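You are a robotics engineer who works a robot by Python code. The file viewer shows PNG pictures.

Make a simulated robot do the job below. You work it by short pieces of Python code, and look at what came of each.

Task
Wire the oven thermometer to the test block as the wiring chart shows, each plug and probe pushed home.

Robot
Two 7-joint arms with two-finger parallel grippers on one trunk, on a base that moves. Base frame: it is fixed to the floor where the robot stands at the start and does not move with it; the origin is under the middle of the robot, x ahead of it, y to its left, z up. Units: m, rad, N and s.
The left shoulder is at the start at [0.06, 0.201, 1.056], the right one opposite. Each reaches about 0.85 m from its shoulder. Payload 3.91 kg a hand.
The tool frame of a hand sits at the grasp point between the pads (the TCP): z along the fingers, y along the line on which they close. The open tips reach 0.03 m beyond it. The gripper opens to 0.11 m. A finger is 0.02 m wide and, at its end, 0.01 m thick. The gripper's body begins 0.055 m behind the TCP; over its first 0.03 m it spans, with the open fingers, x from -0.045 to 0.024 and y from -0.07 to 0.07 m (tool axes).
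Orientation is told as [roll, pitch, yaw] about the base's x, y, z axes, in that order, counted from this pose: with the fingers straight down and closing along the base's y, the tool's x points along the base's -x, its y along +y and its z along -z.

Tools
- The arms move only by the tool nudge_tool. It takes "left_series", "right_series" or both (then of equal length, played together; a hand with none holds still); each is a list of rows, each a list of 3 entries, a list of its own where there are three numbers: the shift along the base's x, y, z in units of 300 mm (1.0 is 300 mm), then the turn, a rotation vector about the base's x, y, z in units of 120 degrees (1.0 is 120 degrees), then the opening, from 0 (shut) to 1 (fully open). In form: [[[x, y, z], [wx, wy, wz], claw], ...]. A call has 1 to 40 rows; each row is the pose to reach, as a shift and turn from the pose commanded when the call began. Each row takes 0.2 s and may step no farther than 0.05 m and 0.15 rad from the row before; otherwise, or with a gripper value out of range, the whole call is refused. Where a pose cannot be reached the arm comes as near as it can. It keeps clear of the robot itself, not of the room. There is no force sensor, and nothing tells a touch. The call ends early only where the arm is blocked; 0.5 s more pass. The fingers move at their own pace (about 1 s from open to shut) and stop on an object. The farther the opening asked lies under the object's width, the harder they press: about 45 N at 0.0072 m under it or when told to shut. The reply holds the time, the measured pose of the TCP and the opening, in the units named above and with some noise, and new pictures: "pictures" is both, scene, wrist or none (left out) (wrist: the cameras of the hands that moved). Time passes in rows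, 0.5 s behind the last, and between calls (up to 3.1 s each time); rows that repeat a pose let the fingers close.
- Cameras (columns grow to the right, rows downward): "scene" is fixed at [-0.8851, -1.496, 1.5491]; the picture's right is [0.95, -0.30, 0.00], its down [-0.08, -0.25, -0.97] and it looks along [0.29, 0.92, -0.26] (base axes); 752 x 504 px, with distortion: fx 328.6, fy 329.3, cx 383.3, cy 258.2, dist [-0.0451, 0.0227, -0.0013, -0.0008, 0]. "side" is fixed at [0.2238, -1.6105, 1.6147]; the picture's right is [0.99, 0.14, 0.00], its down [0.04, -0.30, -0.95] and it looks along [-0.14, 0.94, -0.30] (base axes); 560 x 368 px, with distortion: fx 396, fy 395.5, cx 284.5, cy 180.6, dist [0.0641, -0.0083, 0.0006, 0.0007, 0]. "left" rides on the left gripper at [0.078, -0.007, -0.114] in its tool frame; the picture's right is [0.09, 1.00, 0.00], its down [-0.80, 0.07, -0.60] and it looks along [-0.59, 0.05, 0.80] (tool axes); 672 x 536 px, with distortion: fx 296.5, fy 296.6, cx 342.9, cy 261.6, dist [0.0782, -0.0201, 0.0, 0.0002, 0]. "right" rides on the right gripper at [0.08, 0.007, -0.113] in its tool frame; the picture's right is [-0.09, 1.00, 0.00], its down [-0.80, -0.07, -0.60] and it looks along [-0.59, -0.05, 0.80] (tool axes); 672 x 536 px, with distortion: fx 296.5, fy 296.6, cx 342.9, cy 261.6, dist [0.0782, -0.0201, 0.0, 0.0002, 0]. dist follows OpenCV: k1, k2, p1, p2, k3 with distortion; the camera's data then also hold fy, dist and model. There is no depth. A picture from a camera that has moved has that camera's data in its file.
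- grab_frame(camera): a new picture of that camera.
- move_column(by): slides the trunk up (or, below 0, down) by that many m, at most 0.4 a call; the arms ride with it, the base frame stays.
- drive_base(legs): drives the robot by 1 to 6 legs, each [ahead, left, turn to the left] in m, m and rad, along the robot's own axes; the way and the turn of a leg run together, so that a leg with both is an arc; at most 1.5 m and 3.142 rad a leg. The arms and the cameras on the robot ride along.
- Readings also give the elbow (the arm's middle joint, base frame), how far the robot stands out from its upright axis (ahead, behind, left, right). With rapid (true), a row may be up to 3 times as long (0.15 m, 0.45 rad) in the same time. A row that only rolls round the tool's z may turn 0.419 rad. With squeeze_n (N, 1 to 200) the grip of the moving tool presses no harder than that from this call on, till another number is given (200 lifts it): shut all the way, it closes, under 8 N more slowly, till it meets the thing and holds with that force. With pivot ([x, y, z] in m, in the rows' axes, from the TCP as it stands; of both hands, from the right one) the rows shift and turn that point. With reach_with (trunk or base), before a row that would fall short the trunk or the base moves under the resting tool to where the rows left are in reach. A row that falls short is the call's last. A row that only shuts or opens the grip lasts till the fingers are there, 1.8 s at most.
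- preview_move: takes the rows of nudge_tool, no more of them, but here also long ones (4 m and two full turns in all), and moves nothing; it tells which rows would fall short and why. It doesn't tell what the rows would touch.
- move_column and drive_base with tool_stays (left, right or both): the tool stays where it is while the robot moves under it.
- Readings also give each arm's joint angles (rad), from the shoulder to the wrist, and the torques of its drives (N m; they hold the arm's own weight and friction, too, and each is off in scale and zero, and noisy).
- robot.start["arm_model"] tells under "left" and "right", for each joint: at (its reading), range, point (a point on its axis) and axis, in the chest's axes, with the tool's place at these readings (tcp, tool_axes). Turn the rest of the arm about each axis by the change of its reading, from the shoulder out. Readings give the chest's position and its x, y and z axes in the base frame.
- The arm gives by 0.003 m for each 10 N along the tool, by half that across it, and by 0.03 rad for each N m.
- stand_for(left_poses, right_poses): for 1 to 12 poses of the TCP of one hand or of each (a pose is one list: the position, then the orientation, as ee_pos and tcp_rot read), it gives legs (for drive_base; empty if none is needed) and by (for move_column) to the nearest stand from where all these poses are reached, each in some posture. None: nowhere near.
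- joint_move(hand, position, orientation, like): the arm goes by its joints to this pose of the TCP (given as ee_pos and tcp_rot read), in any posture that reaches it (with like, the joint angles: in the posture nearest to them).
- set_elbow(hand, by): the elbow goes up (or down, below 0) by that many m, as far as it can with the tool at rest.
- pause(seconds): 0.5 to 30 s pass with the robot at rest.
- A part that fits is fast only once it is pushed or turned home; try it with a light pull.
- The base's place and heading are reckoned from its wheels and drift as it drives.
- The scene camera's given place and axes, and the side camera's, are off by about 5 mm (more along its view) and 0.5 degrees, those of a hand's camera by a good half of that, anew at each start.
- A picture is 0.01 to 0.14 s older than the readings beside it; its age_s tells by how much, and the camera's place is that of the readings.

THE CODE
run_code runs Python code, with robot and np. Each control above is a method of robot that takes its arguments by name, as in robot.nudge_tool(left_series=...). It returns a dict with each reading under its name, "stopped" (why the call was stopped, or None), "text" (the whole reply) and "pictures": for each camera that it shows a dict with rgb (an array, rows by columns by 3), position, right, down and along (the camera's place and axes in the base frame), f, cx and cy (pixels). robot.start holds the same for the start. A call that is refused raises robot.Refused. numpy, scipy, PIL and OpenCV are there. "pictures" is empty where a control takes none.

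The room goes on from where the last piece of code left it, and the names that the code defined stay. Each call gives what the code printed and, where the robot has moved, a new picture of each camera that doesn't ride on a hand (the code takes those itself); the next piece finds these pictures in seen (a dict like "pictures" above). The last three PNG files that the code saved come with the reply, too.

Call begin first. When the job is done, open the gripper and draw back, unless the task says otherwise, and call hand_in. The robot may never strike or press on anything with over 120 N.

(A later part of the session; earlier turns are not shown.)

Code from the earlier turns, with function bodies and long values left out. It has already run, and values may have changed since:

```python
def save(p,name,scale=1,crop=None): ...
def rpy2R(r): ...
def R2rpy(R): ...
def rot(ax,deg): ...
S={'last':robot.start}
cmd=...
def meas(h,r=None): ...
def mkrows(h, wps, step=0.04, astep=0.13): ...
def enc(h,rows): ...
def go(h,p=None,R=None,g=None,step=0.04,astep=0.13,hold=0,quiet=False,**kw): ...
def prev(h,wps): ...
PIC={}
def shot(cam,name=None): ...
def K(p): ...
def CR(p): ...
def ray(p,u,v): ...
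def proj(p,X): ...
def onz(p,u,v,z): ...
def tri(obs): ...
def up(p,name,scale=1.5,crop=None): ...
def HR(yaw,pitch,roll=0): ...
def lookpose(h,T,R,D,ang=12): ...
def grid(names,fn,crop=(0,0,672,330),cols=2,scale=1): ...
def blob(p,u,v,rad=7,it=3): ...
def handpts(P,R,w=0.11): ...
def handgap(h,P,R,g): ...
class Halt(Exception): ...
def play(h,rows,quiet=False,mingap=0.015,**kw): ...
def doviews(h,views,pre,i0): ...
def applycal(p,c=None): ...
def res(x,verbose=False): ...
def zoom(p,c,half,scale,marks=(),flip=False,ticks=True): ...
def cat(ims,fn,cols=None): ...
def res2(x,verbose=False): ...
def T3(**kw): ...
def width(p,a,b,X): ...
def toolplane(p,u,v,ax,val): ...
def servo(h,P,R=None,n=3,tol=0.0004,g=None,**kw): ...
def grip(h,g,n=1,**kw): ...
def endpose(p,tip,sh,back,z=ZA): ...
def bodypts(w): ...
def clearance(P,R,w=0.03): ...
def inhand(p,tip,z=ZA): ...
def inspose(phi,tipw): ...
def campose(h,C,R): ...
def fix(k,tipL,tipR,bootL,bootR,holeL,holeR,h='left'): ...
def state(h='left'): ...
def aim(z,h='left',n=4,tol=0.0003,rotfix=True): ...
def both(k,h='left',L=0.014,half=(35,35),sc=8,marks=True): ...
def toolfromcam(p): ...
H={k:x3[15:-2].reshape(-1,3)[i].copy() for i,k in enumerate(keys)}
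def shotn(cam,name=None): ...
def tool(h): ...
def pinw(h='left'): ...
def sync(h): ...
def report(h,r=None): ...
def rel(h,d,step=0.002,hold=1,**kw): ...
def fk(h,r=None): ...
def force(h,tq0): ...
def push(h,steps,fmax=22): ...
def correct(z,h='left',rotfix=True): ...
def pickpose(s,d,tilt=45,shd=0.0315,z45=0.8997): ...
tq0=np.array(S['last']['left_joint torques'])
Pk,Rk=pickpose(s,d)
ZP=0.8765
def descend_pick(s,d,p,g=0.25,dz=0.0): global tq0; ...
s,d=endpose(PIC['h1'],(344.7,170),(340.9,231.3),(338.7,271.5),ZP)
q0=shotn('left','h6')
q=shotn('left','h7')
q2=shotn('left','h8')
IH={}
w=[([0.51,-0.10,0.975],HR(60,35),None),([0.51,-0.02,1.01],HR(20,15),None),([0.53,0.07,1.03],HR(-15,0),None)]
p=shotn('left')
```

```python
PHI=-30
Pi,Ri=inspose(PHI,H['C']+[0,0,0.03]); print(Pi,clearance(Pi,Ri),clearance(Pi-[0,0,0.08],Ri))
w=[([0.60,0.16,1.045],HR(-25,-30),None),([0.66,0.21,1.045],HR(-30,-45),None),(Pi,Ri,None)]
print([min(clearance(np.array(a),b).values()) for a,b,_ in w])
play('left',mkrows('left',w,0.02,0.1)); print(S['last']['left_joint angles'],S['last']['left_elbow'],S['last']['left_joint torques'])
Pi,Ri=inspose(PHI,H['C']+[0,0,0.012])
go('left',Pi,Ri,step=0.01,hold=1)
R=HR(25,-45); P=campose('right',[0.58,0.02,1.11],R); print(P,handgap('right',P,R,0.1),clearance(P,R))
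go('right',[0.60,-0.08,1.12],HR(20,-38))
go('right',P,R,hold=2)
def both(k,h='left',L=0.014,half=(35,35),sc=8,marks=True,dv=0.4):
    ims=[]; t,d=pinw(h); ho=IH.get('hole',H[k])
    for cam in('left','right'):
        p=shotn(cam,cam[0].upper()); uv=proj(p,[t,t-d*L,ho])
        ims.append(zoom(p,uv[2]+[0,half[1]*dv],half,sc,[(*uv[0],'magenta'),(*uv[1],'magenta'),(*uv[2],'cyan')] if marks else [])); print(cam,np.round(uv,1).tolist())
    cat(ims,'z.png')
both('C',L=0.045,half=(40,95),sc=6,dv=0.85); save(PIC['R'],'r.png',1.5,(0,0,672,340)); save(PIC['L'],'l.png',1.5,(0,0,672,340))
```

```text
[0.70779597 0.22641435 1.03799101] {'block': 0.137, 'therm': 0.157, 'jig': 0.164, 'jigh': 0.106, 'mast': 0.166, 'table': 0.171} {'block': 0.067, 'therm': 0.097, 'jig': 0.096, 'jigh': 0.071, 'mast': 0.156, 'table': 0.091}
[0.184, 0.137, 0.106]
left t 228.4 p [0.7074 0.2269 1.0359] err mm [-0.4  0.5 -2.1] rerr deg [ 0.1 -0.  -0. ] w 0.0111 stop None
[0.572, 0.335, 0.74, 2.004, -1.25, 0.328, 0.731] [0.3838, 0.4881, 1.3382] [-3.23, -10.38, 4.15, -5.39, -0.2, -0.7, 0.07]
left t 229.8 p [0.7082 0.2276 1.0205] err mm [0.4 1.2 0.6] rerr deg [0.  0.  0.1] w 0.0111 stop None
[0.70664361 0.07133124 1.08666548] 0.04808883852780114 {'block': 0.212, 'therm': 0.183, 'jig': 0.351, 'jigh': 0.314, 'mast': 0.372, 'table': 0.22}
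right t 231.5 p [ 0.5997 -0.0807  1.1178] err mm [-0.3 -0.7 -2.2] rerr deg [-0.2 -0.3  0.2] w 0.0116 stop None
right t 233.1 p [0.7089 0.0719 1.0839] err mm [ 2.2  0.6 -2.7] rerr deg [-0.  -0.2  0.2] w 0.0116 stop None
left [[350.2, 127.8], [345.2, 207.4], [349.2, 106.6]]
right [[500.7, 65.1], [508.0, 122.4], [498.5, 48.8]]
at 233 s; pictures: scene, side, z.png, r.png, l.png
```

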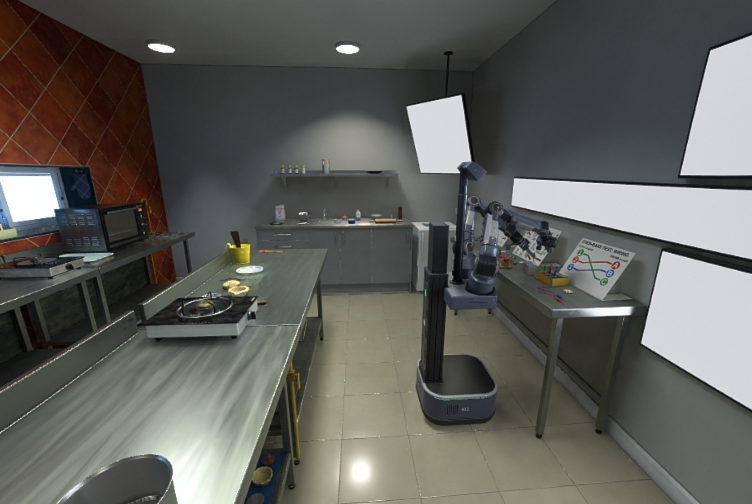

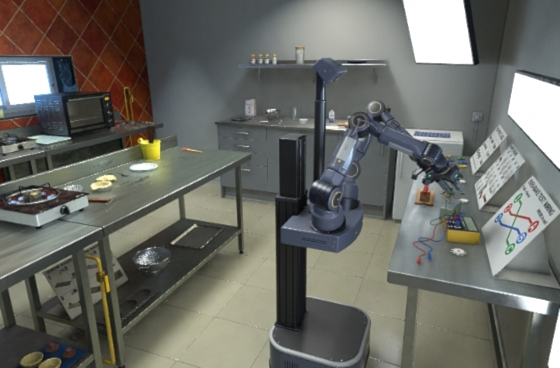

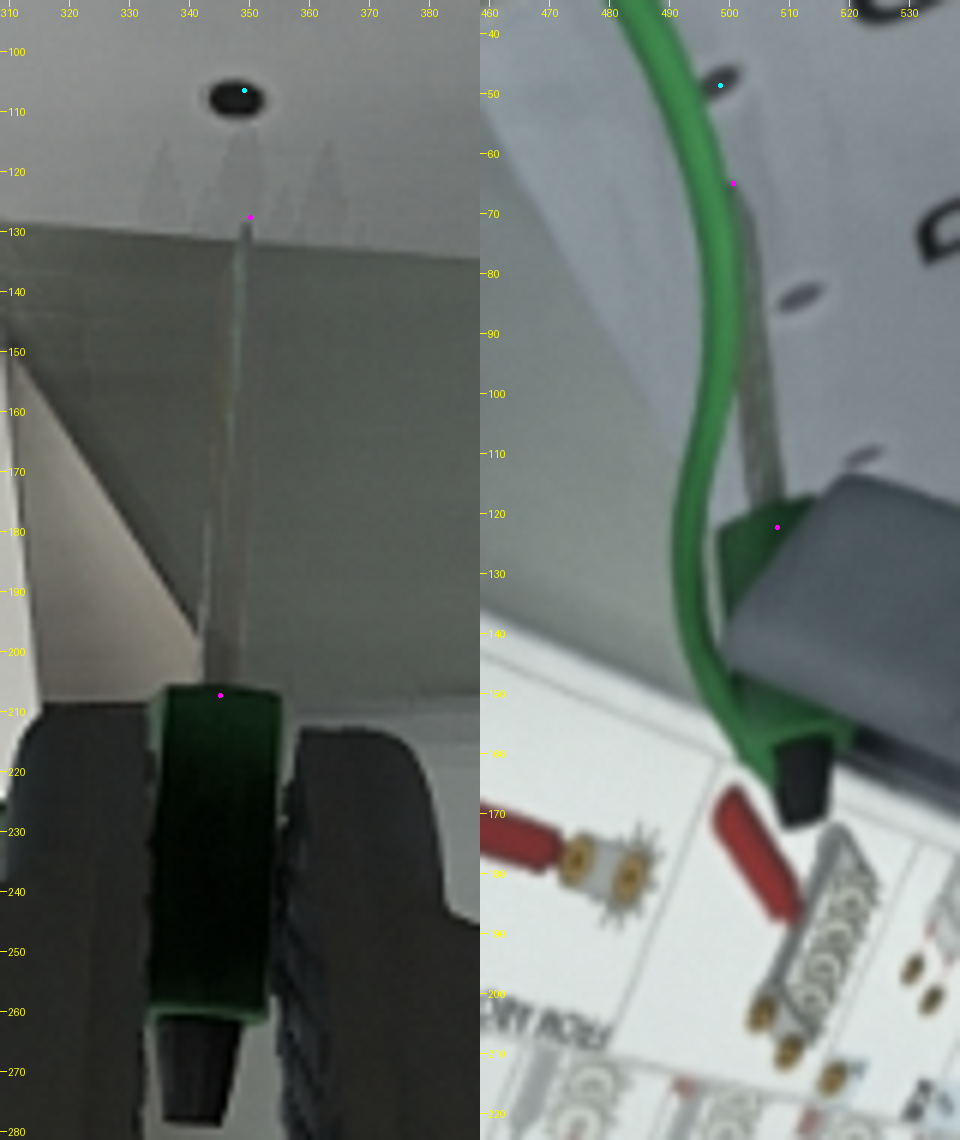

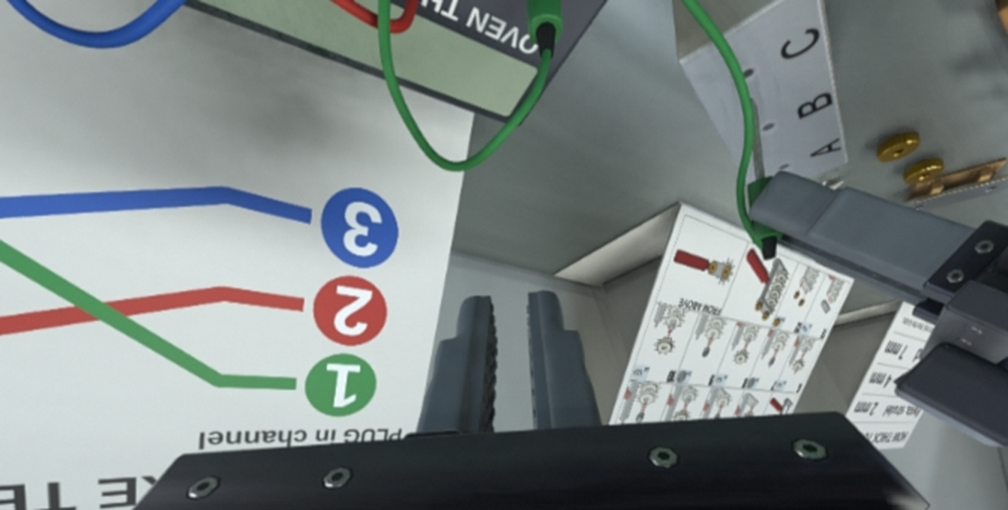

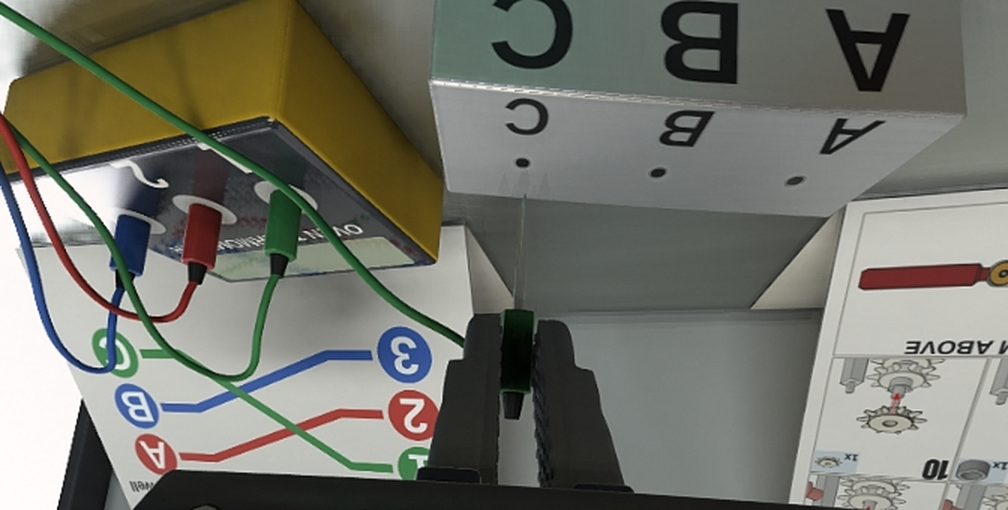

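```python
fix('C',(350,128),(500.5,65),(340.5,279),(512.3,171),(347.8,107.9),(498.2,48.2))
correct(0.003)
both('C',L=0.045,half=(30,55),sc=9,dv=0.7,marks=False)
```

```text
tip-hole mm [ 0.96  1.78 11.77] tip vs model [ 0.1 -0.2 -0. ] hole vs model [-0.3 -0.8  0.4] [array([-0. , -0.1]), array([-0. ,  0.1])] [array([-0.2, -0.6]), array([-0.1,  0.5])]
dir deg [-0.63  0.5 ] len 0.0823 [array([-0.4, -1.5]), array([0.1, 1.2])]
shift [-1.  -1.8 -8.8] turn [-0.5 -0.6 -0. ]
left t 234.8 p [0.707  0.227  1.0094] err mm [ 1.   1.6 -1.5] rerr deg [-0.3  0.   0. ] w 0.0111 stop None
left [[350.0, 127.9], [344.7, 207.8], [349.5, 125.3]]
right [[497.6, 50.5], [504.8, 107.8], [497.6, 48.4]]
at 235 s; pictures: scene, side, z.png
```

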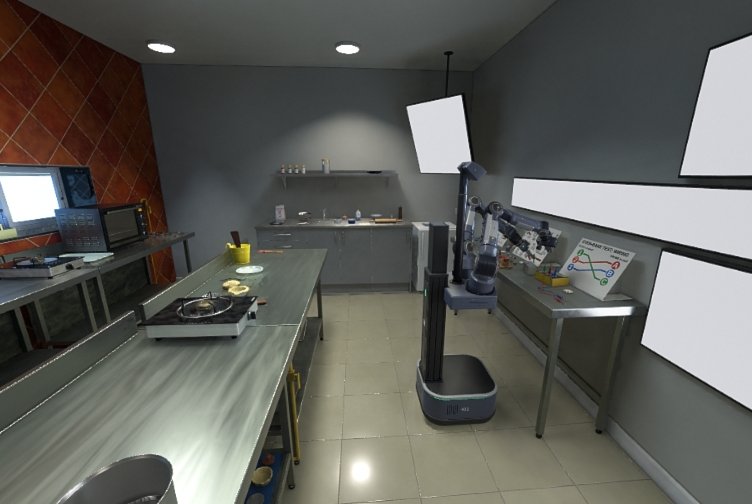

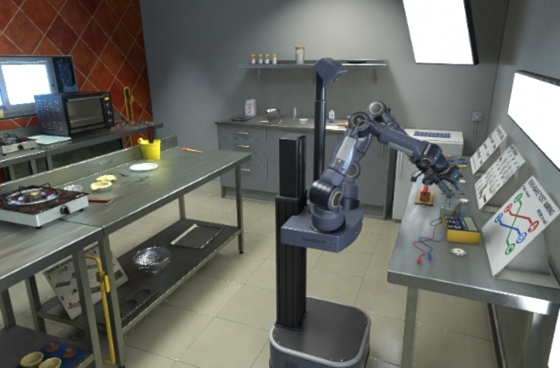

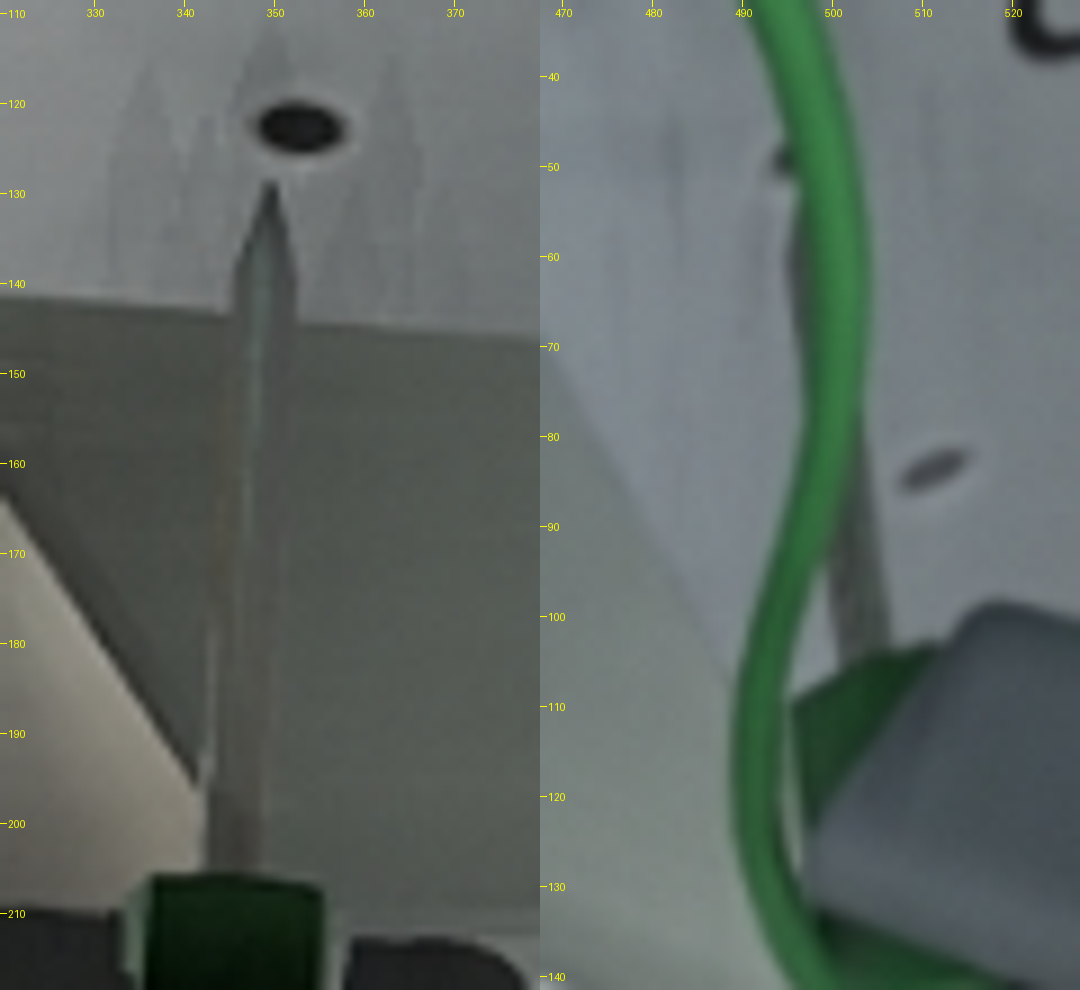

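```python
fix('C',(349.5,128.2),(496.8,52.3),None,None,(352.8,122.7),(497.7,48.0))
correct(0.002,rotfix=False)
both('C',L=0.045,half=(30,35),sc=9,dv=0.6,marks=False)
```

```text
tip-hole mm [-0.18 -1.45  3.42] tip vs model [ 0.4 -0.2  0.4] hole vs model [ 0.6  0.6 -1.3] [array([0.4, 0.9]), array([ 0.2, -0.8])] [array([0. , 0.1]), array([ 0. , -0.1])]
shift [ 0.2  1.5 -1.4] turn [ 0.2 -0.1  0. ]
left t 235.6 p [0.7079 0.2285 1.0078] err mm [ 1.7  1.7 -1.7] rerr deg [-0.2  0.   0. ] w 0.0111 stop None
left [[349.9, 129.1], [344.6, 208.8], [349.4, 125.2]]
right [[497.2, 50.7], [504.4, 107.5], [497.7, 47.6]]
at 236 s; pictures: scene, side, z.png
```

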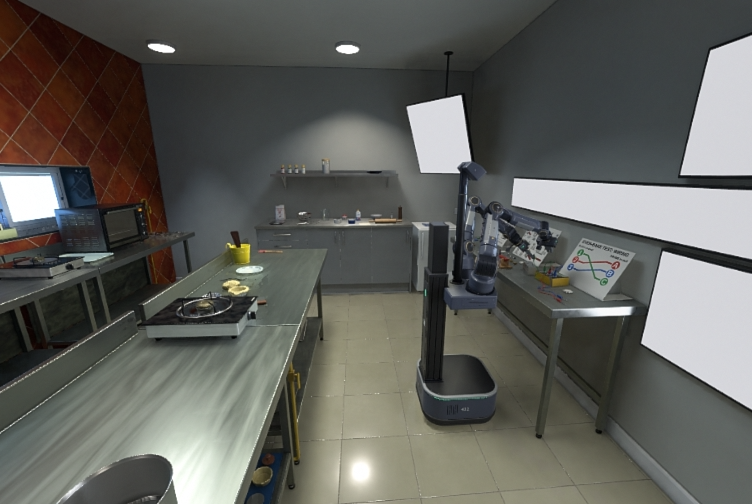

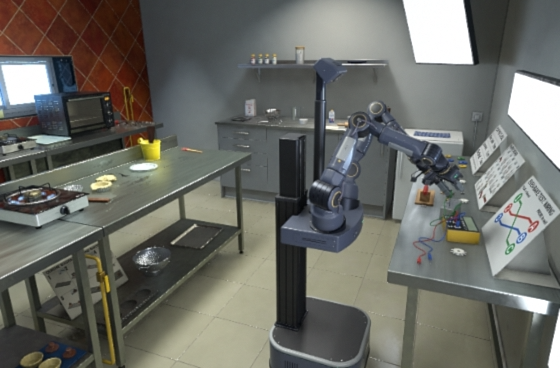

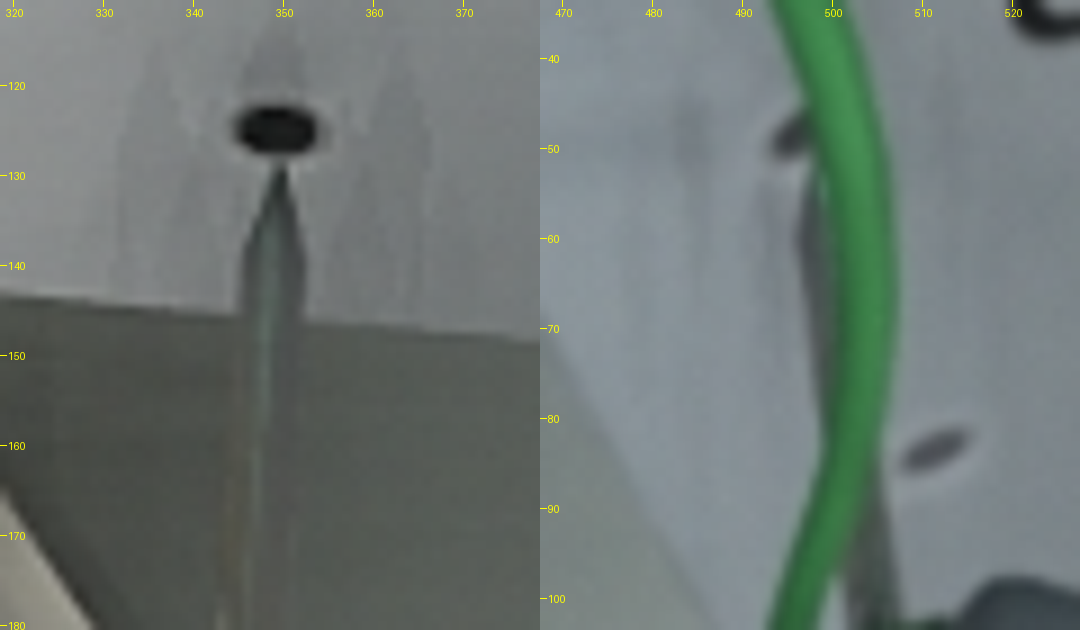

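```python
tq0=np.array(S['last']['left_joint torques'])
rel('left',[0,-0.2,-1],quiet=True)
push('left',[3,4,5,5,5,5],fmax=7)
both('C',L=0.045,half=(35,50),sc=8,dv=0.6,marks=False)
```

```text
depth [ 0.6  0.6 -1.6] F [0.1 0.3 0.5]
depth [ 0.6 -0.7 -5.8] F [ 0.  -0.3  0.9]
depth [ -0.   -1.1 -10.4] F [ 0.7 -0.6  0.2]
depth [  0.9  -0.8 -14.4] F [ 0.7 -1.   0.3]
depth [  0.3  -0.4 -19.5] F [ 0.5 -0.4  2.3]
depth [  0.5  -1.4 -23.8] F [ 3.7 -2.3 -0.2]
left [[349.9, 129.1], [344.6, 208.8], [349.2, 170.2]]
right [[492.1, 18.4], [499.0, 74.0], [497.6, 47.5]]
at 241 s; pictures: scene, side, z.png
```

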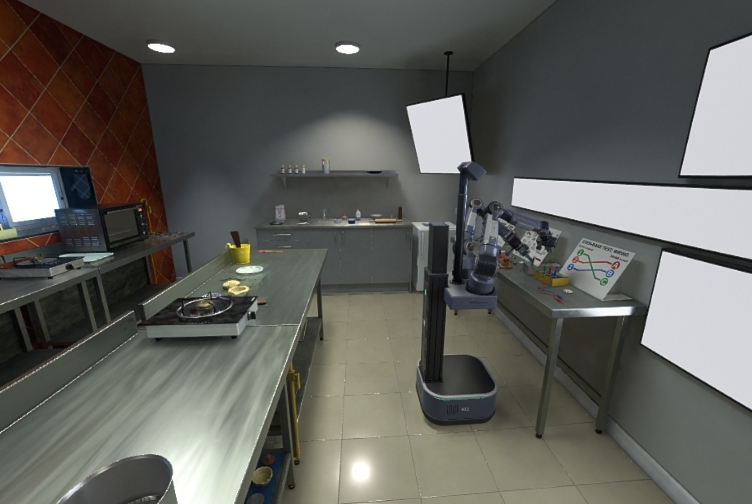

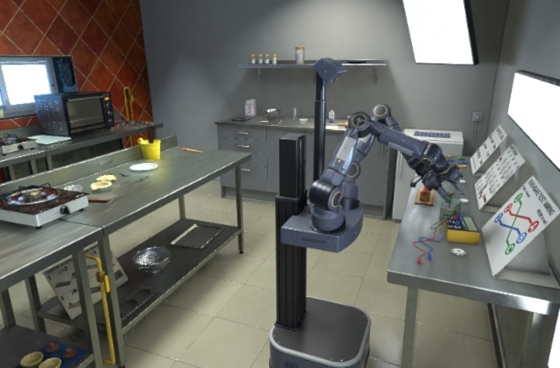

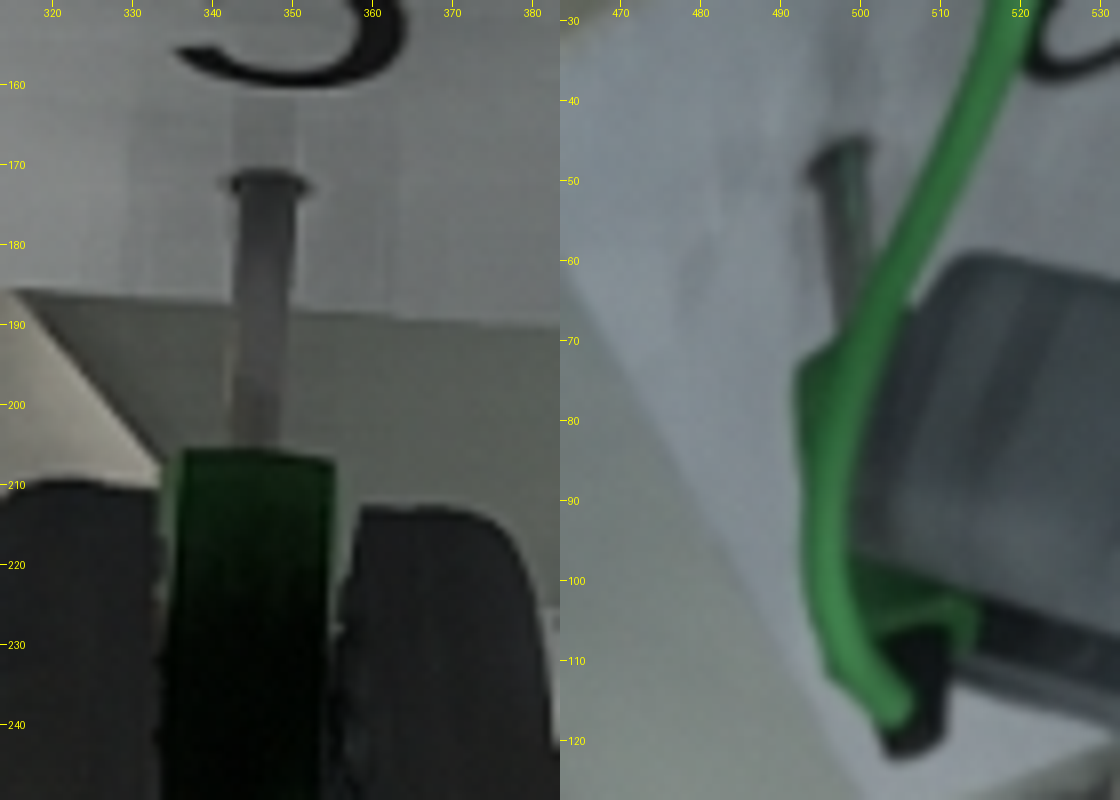

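```python
push('left',[5,5,4,3,2,2,2,2,1.5,1.5,1.5],fmax=15)
both('C',L=0.045,half=(45,50),sc=7,dv=0.4,marks=False)
```

```text
depth [ -0.1  -0.4 -26.2] F [ 1.8 -1.4  7. ]
depth [  0.1  -0.9 -33.7] F [ 2.2 -1.5  4.6]
depth [  0.2  -1.4 -37.4] F [ 2.8 -2.2  4. ]
depth [ -0.   -0.6 -39.6] F [ 2.9 -2.1  3.9]
depth [  0.   -1.1 -40.8] F [ 3.5 -2.3  3.5]
depth [ -0.   -2.7 -42.9] F [ 3.4 -1.9  3.5]
depth [  0.9  -0.6 -44.7] F [ 3.6 -3.   4.5]
depth [  0.6  -1.5 -43.6] F [ 3.6 -3.3  8.7]
depth [  1.1  -1.1 -44.5] F [ 4.2 -3.8 12.4]
depth [  1.3  -0.3 -45.1] F [ 4.  -3.6 14.1]
depth [  2.2  -0.9 -44.2] F [ 4.3 -2.2 16. ]
left [[349.9, 129.1], [344.6, 208.8], [344.8, 206.5]]
right [[485.7, -1.1], [493.4, 51.9], [495.4, 49.7]]
at 248 s; pictures: scene, side, z.png
```

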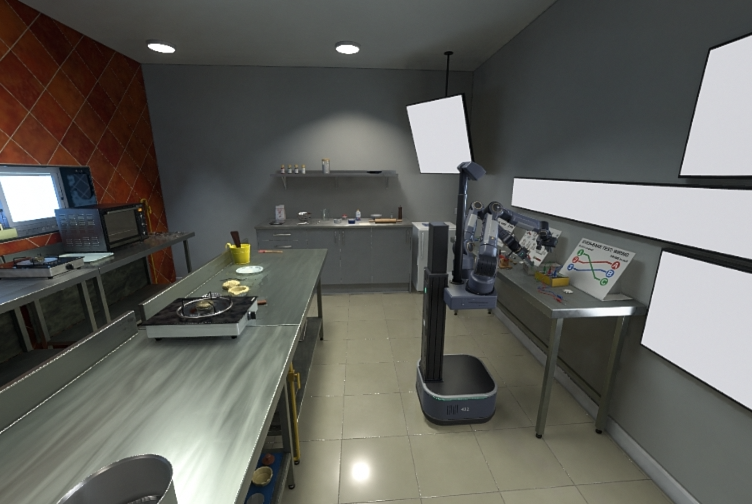

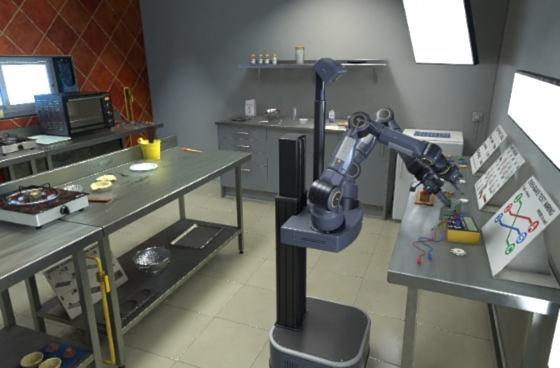

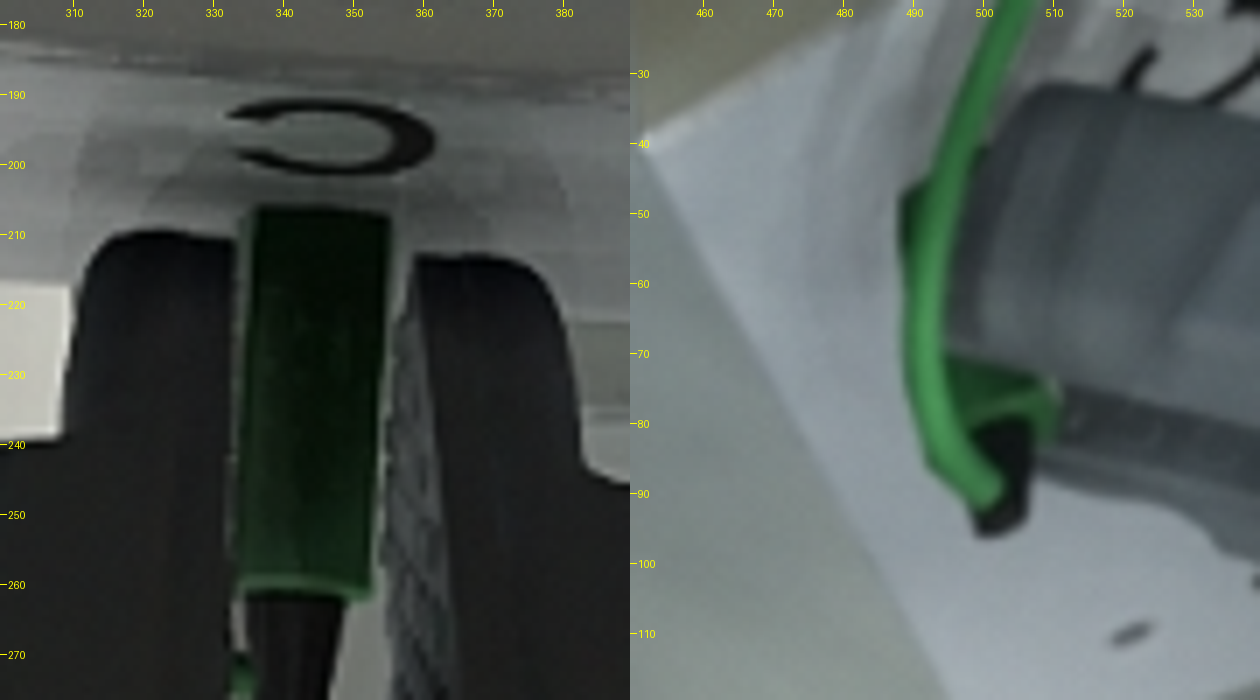

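```python
push('left',[-4,-2.5])
grip('left',0.15); grip('left',0.24)
R=cmd['left']['R']
go('left',cmd['left']['p']-R[:,2]*0.035,step=0.008,hold=1)
a=shotn('left','sC'); b=shotn('right')
cat([zoom(a,proj(a,H['C']+[0,0,0.012])[0],(55,55),6),zoom(b,proj(b,H['C']+[0,0,0.012])[0],(55,55),6)],'z.png')
```

```text
depth [  1.6  -1.3 -44.6] F [ 4.2 -2.2  9.3]
depth [  1.5  -1.8 -43.6] F [ 5.  -2.6  6.4]
left t 250.4 p [0.7066 0.2279 0.9576] err mm [ 0.4  1.4 -0.9] rerr deg [-0.1 -0.2  0.1] w 0.0161 stop None
left t 251.2 p [0.7064 0.2279 0.9578] err mm [ 0.2  1.3 -0.7] rerr deg [-0.1 -0.1  0.1] w 0.026 stop None
left t 252.9 p [0.6854 0.2401 0.9822] err mm [ 1.   0.9 -0.6] rerr deg [-0.1 -0.1  0.1] w 0.026 stop None
at 253 s; pictures: scene, side, z.png
```

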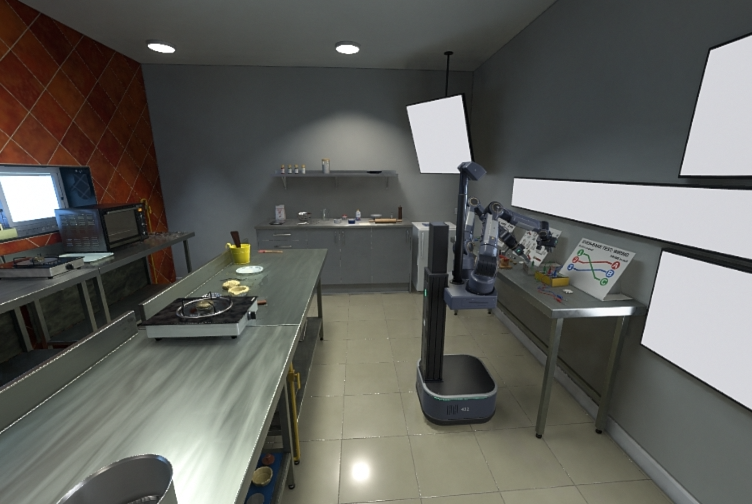

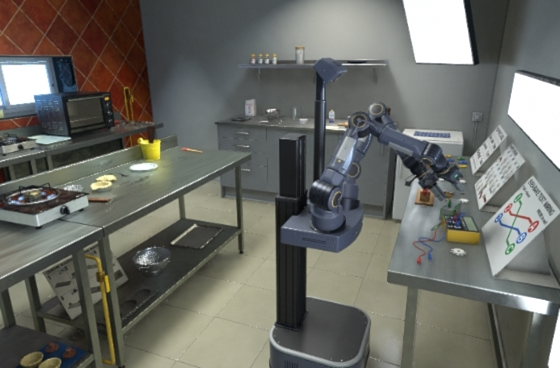

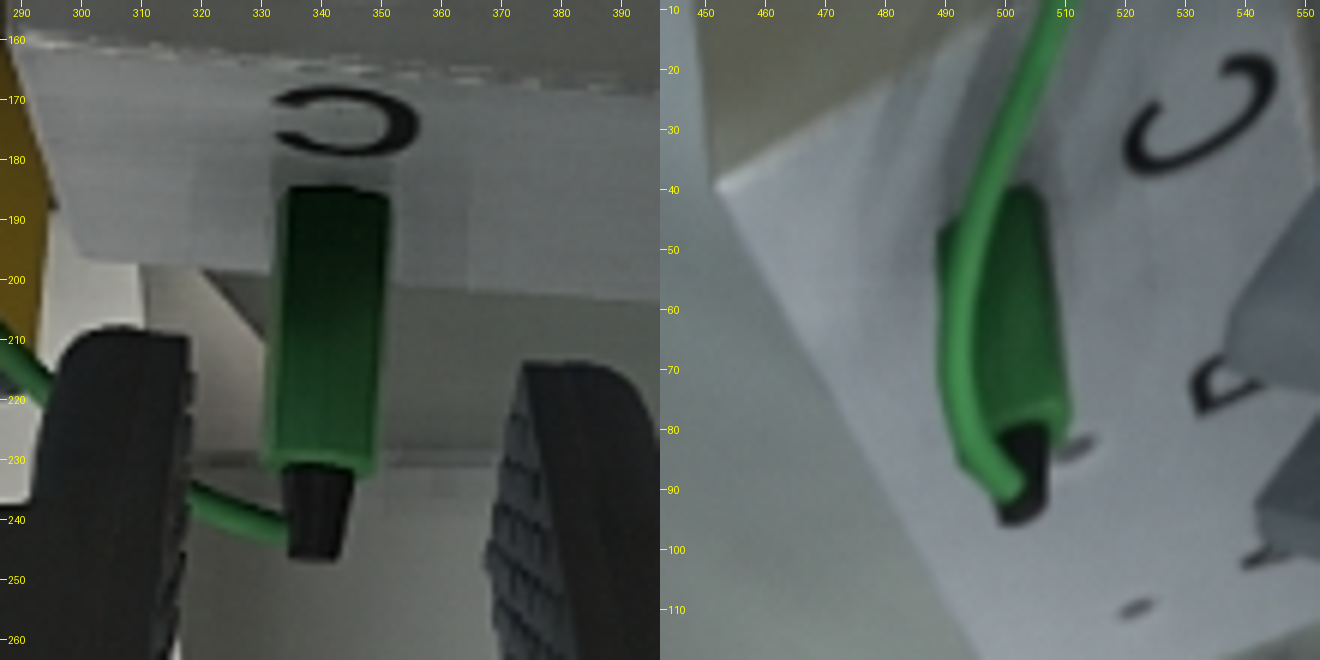

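```python
go('right',[0.60,-0.06,1.14],HR(0,-20))
go('right',[0.60,-0.04,1.14],HR(-13,0),1.0,hold=3)
p=shotn('right','sv2'); save(p,'r.png',2,(0,0,672,340))
go('right',[0.52,-0.25,1.18],HR(-13,0),0.1)
go('right',[0.42,-0.44,1.22],HR(-25,0))
go('left',cmd['left']['p']+[-0.03,0,0.07],step=0.02)
w=[([0.60,0.17,1.10],HR(-15,-10),0.35),([0.56,0.02,1.10],HR(30,10),None),([0.55,-0.14,1.03],HR(75,20),None)]
play('left',mkrows('left',w)); go('left',hold=1)
p=shotn('left','q0'); save(p,'l.png',2,(0,0,672,340))
```

```text
right t 254.2 p [ 0.5988 -0.0591  1.1405] err mm [-1.2  0.9  0.5] rerr deg [ 0.  -0.   0.3] w 0.0116 stop None
right t 255.7 p [ 0.6006 -0.0395  1.1394] err mm [ 0.6  0.5 -0.6] rerr deg [-0.1 -0.2 -0.1] w 0.11 stop None
right t 257.5 p [ 0.5208 -0.249   1.18  ] err mm [ 0.8  1.  -0. ] rerr deg [ 0.4 -0.   0.1] w 0.0109 stop None
right t 259.3 p [ 0.4192 -0.4398  1.2184] err mm [-0.8  0.2 -1.6] rerr deg [0.3 0.  0.5] w 0.0109 stop None
left t 260.8 p [0.6557 0.2374 1.0527] err mm [ 1.4 -1.8 -0.1] rerr deg [ 0.  -0.2 -0.1] w 0.026 stop None
left t 266.0 p [ 0.5519 -0.1377  1.0321] err mm [1.9 2.3 2.1] rerr deg [ 0.4 -0.1 -0.1] w 0.0381 stop None
left t 266.6 p [ 0.5521 -0.1379  1.0322] err mm [2.1 2.1 2.2] rerr deg [ 0.4 -0.1 -0.1] w 0.0381 stop None
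at 267 s; pictures: scene, side, r.png, l.png
```

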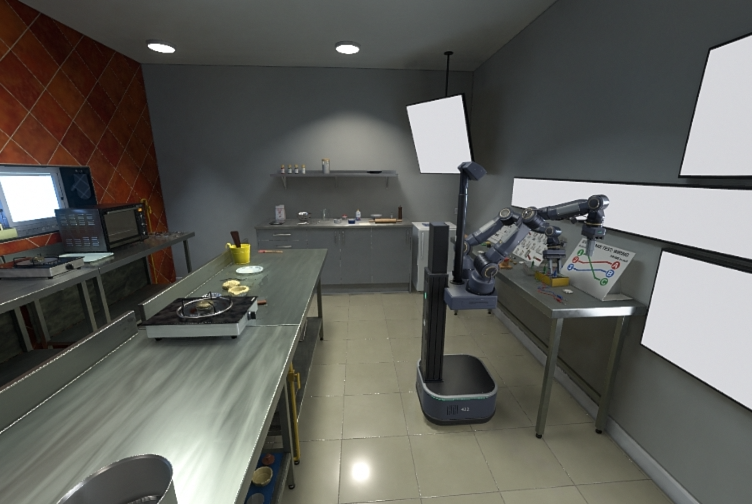

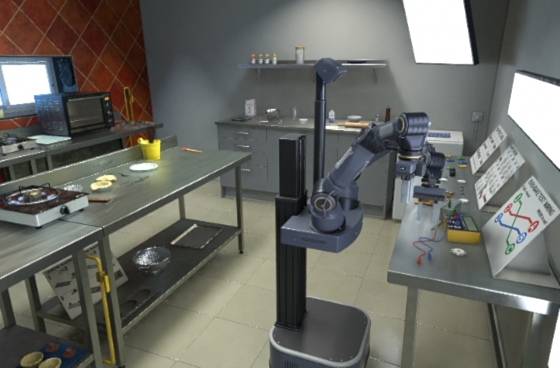

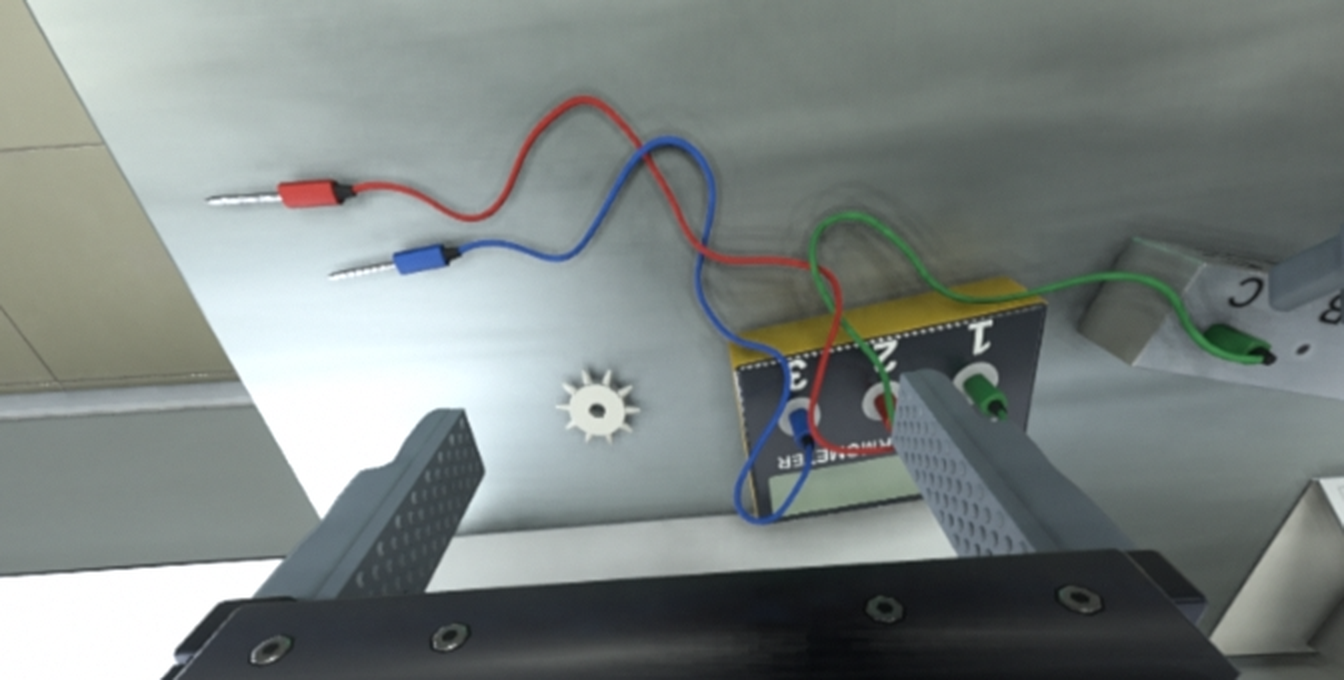

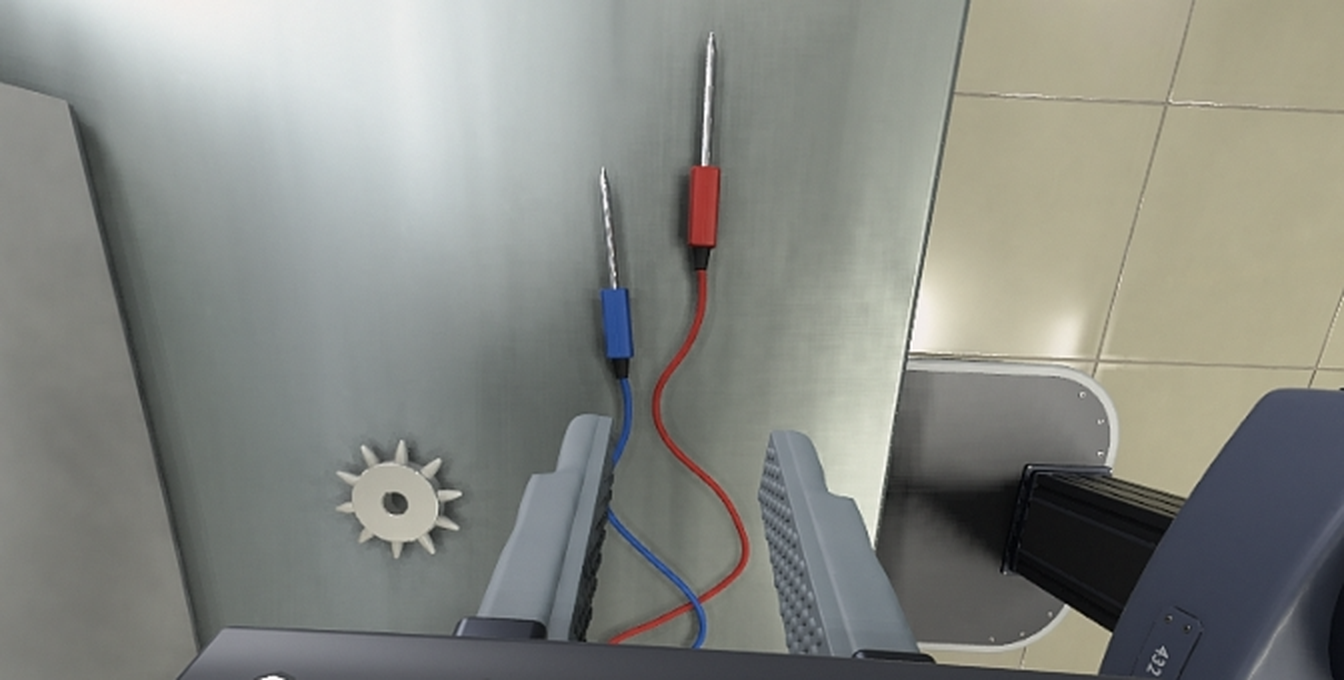

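```python
s,d=endpose(PIC['q0'],(301.3,83),(307.3,145),(310.5,178),ZP)
Pk,Rk=pickpose(s,d); print(Pk,clearance(Pk,Rk))
go('left',Pk+[0,0,0.045],Rk,0.25,step=0.025,hold=1); print(S['last']['left_joint angles'],S['last']['left_elbow'])
p=shotn('left','h1')
zoom(p,(340,220),(100,100),5,[(*u,'magenta') for u in proj(p,[s,s+d*0.045,s-d*0.028])]).save('z.png')
```

```text
tip [ 0.5613 -0.2464  0.8765] sh [ 0.5664 -0.2006  0.8765] back [ 0.5694 -0.1735  0.8765] yaw -96.4 len 0.0461 0.0273
[ 0.56992665 -0.16930365  0.8997    ] {'block': 0.216, 'therm': 0.051, 'jig': 0.377, 'jigh': 0.359, 'mast': 0.456, 'table': 0.037}
left t 268.1 p [ 0.5713 -0.1687  0.9453] err mm [1.4 0.6 0.6] rerr deg [ 0.4  0.  -0.1] w 0.0269 stop None
[-0.246, 1.131, 0.597, 1.398, -0.469, 0.44, 2.527] [0.5401, 0.2606, 1.2136]
at 268 s; pictures: scene, side, z.png
```

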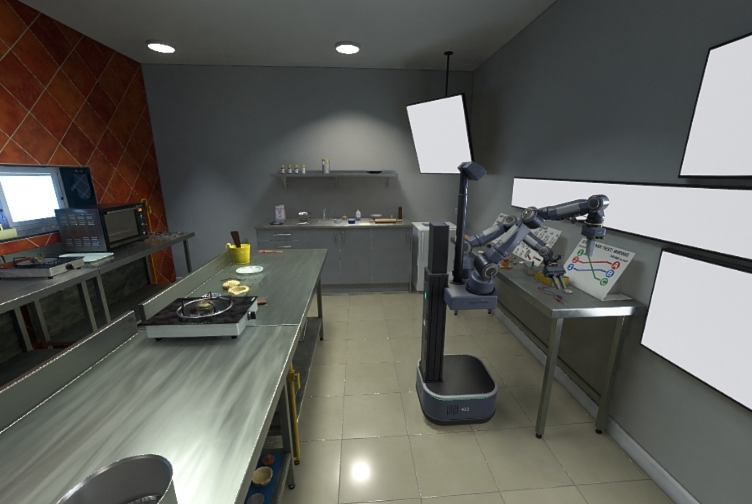

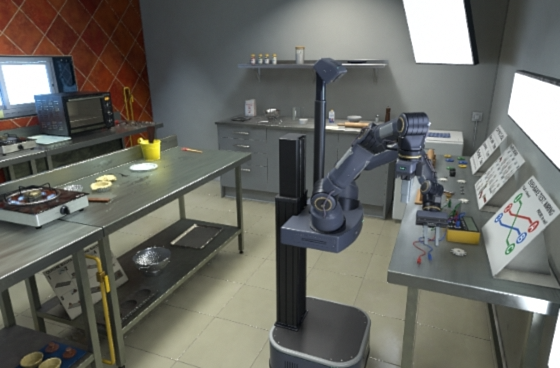

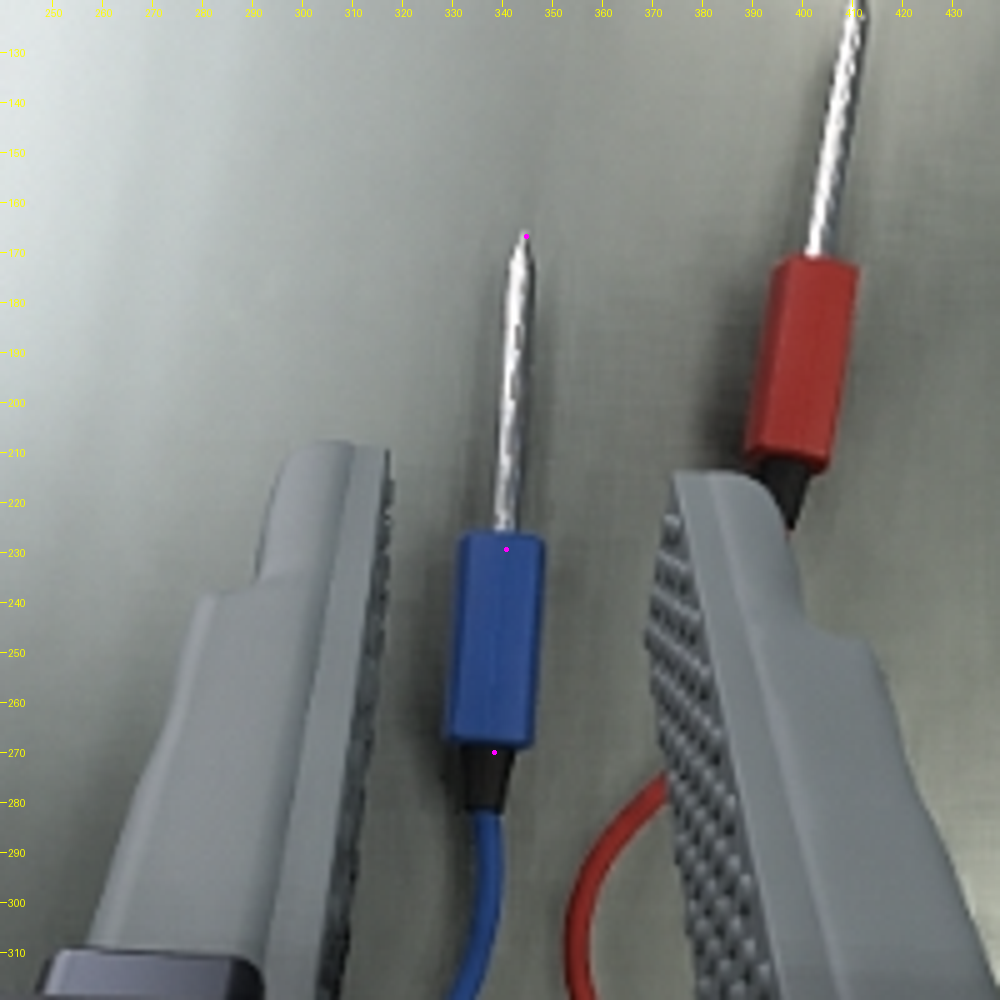

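```python
s,d=endpose(PIC['h1'],(344.3,165),(340.1,227.3),(337.3,268),ZP)
descend_pick(s-d*0.0005,d,PIC['h1'],g=0.21)
q0=shotn('left','h6')
grip('left',0.0); grip('left',0.0,2)
q=shotn('left','h7')
go('left',cmd['left']['p']+[0,0,0.03],step=0.01,hold=1)
q2=shotn('left','h8')
cat([zoom(a,(345,215),(55,95),4) for a in(q0,q,q2)],'z.png')
```

```text
tip [ 0.5617 -0.2466  0.8765] sh [ 0.5669 -0.202   0.8765] back [ 0.5702 -0.1741  0.8765] yaw -96.6 len 0.0449 0.0281
left t 269.3 p [ 0.5693 -0.1694  0.9109] err mm [ 0.1  1.4 -0.8] rerr deg [-0.   0.2  0.1] w 0.023 stop None
left t 270.0 p [ 0.5718 -0.1682  0.9039] err mm [2.6 2.6 1.2] rerr deg [0.1 0.2 0.1] w 0.023 stop None
left t 270.7 p [ 0.5717 -0.1708  0.8998] err mm [ 2.5 -0.   0.1] rerr deg [0.1 0.2 0.1] w 0.023 stop None
F [ 0.5 -1.8 -1.8]
left t 271.5 p [ 0.5695 -0.1702  0.9012] err mm [0.3 0.6 1.5] rerr deg [-0.1 -0.1  0.2] w 0.011 stop None
left t 272.0 p [ 0.5695 -0.1702  0.9012] err mm [0.3 0.6 1.5] rerr deg [-0.1 -0.1  0.2] w 0.011 stop None
left t 273.1 p [ 0.5722 -0.1703  0.9313] err mm [3.  0.5 1.6] rerr deg [ 0.  -0.2  0.2] w 0.011 stop None
at 273 s; pictures: scene, side, z.png
```

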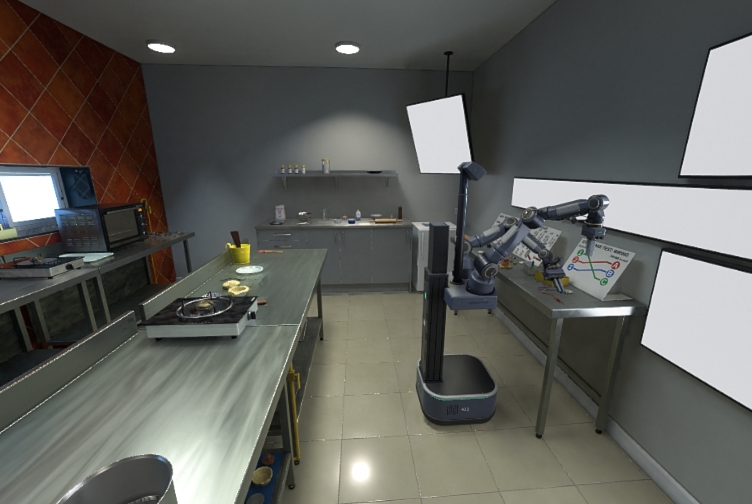

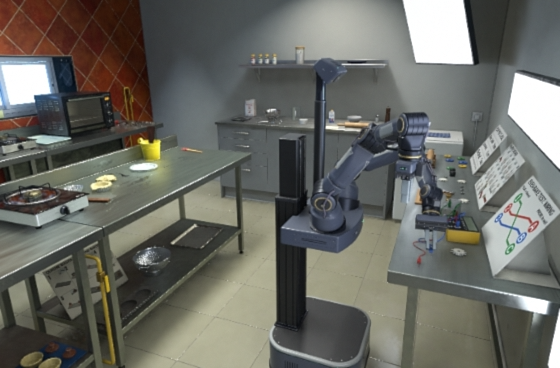

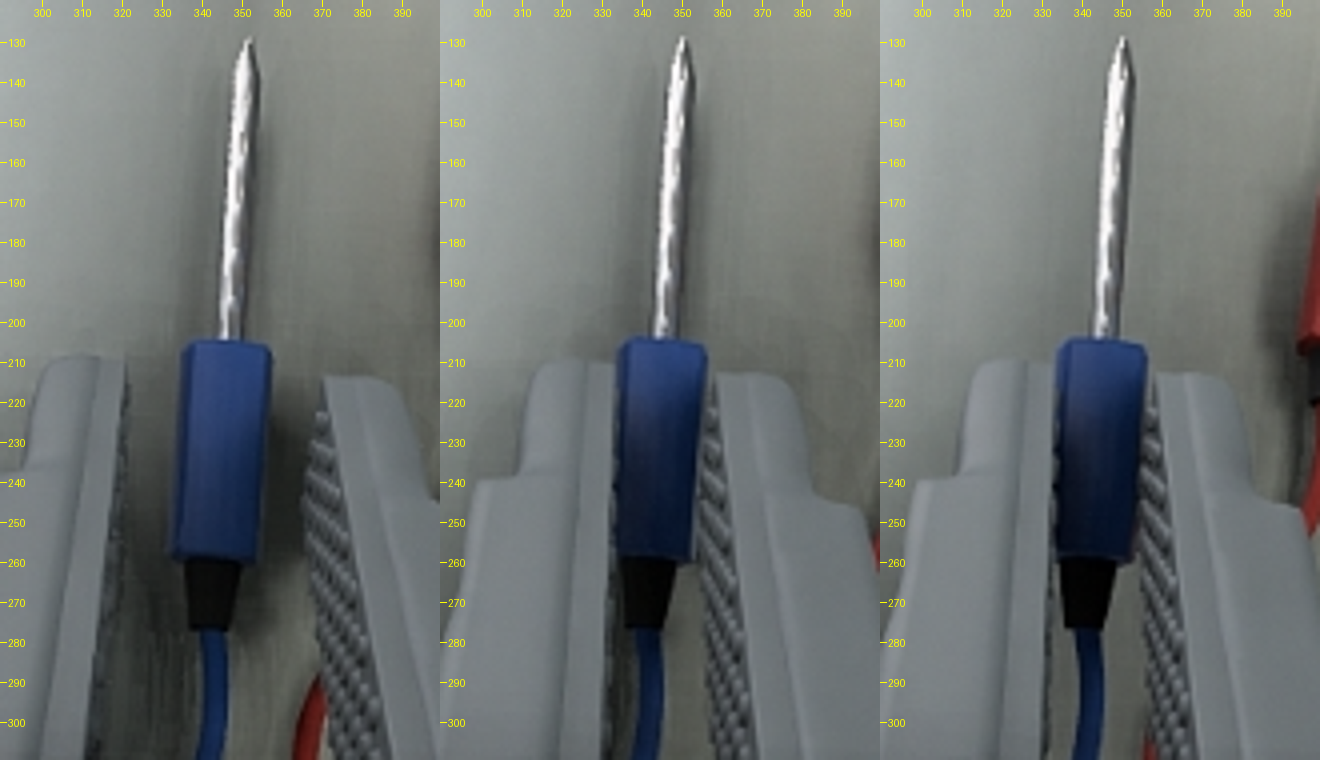

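```python
IH={}; IH['tip'],IH['d']=inhand(PIC['h7'],(350.2,127.5),ZP); print(IH)
w=[([0.55,-0.13,0.975],HR(65,35),None),([0.52,-0.03,1.00],HR(20,15),None),([0.54,0.07,1.01],HR(-15,0),None)]
play('left',mkrows('left',w,0.02,0.1))
go('right',[0.54,-0.19,1.14],HR(15,-15),hold=1)
p=shotn('right'); save(p,'r.png',2,(0,0,672,340))
p=shotn('left'); save(p,'l.png',1.5,(0,0,672,340))
```

```text
{'tip': array([0.0383076 , 0.00042979, 0.07331024]), 'd': array([7.06398875e-01, 1.03681106e-06, 7.07813980e-01])}
left t 277.6 p [0.5405 0.0724 1.0095] err mm [ 0.5  2.4 -0.5] rerr deg [ 0.2 -0.1 -0. ] w 0.011 stop None
right t 279.6 p [ 0.5407 -0.1903  1.139 ] err mm [ 0.7 -0.3 -1. ] rerr deg [-0.  -0.3  0.2] w 0.0109 stop None
at 280 s; pictures: scene, side, r.png, l.png
```

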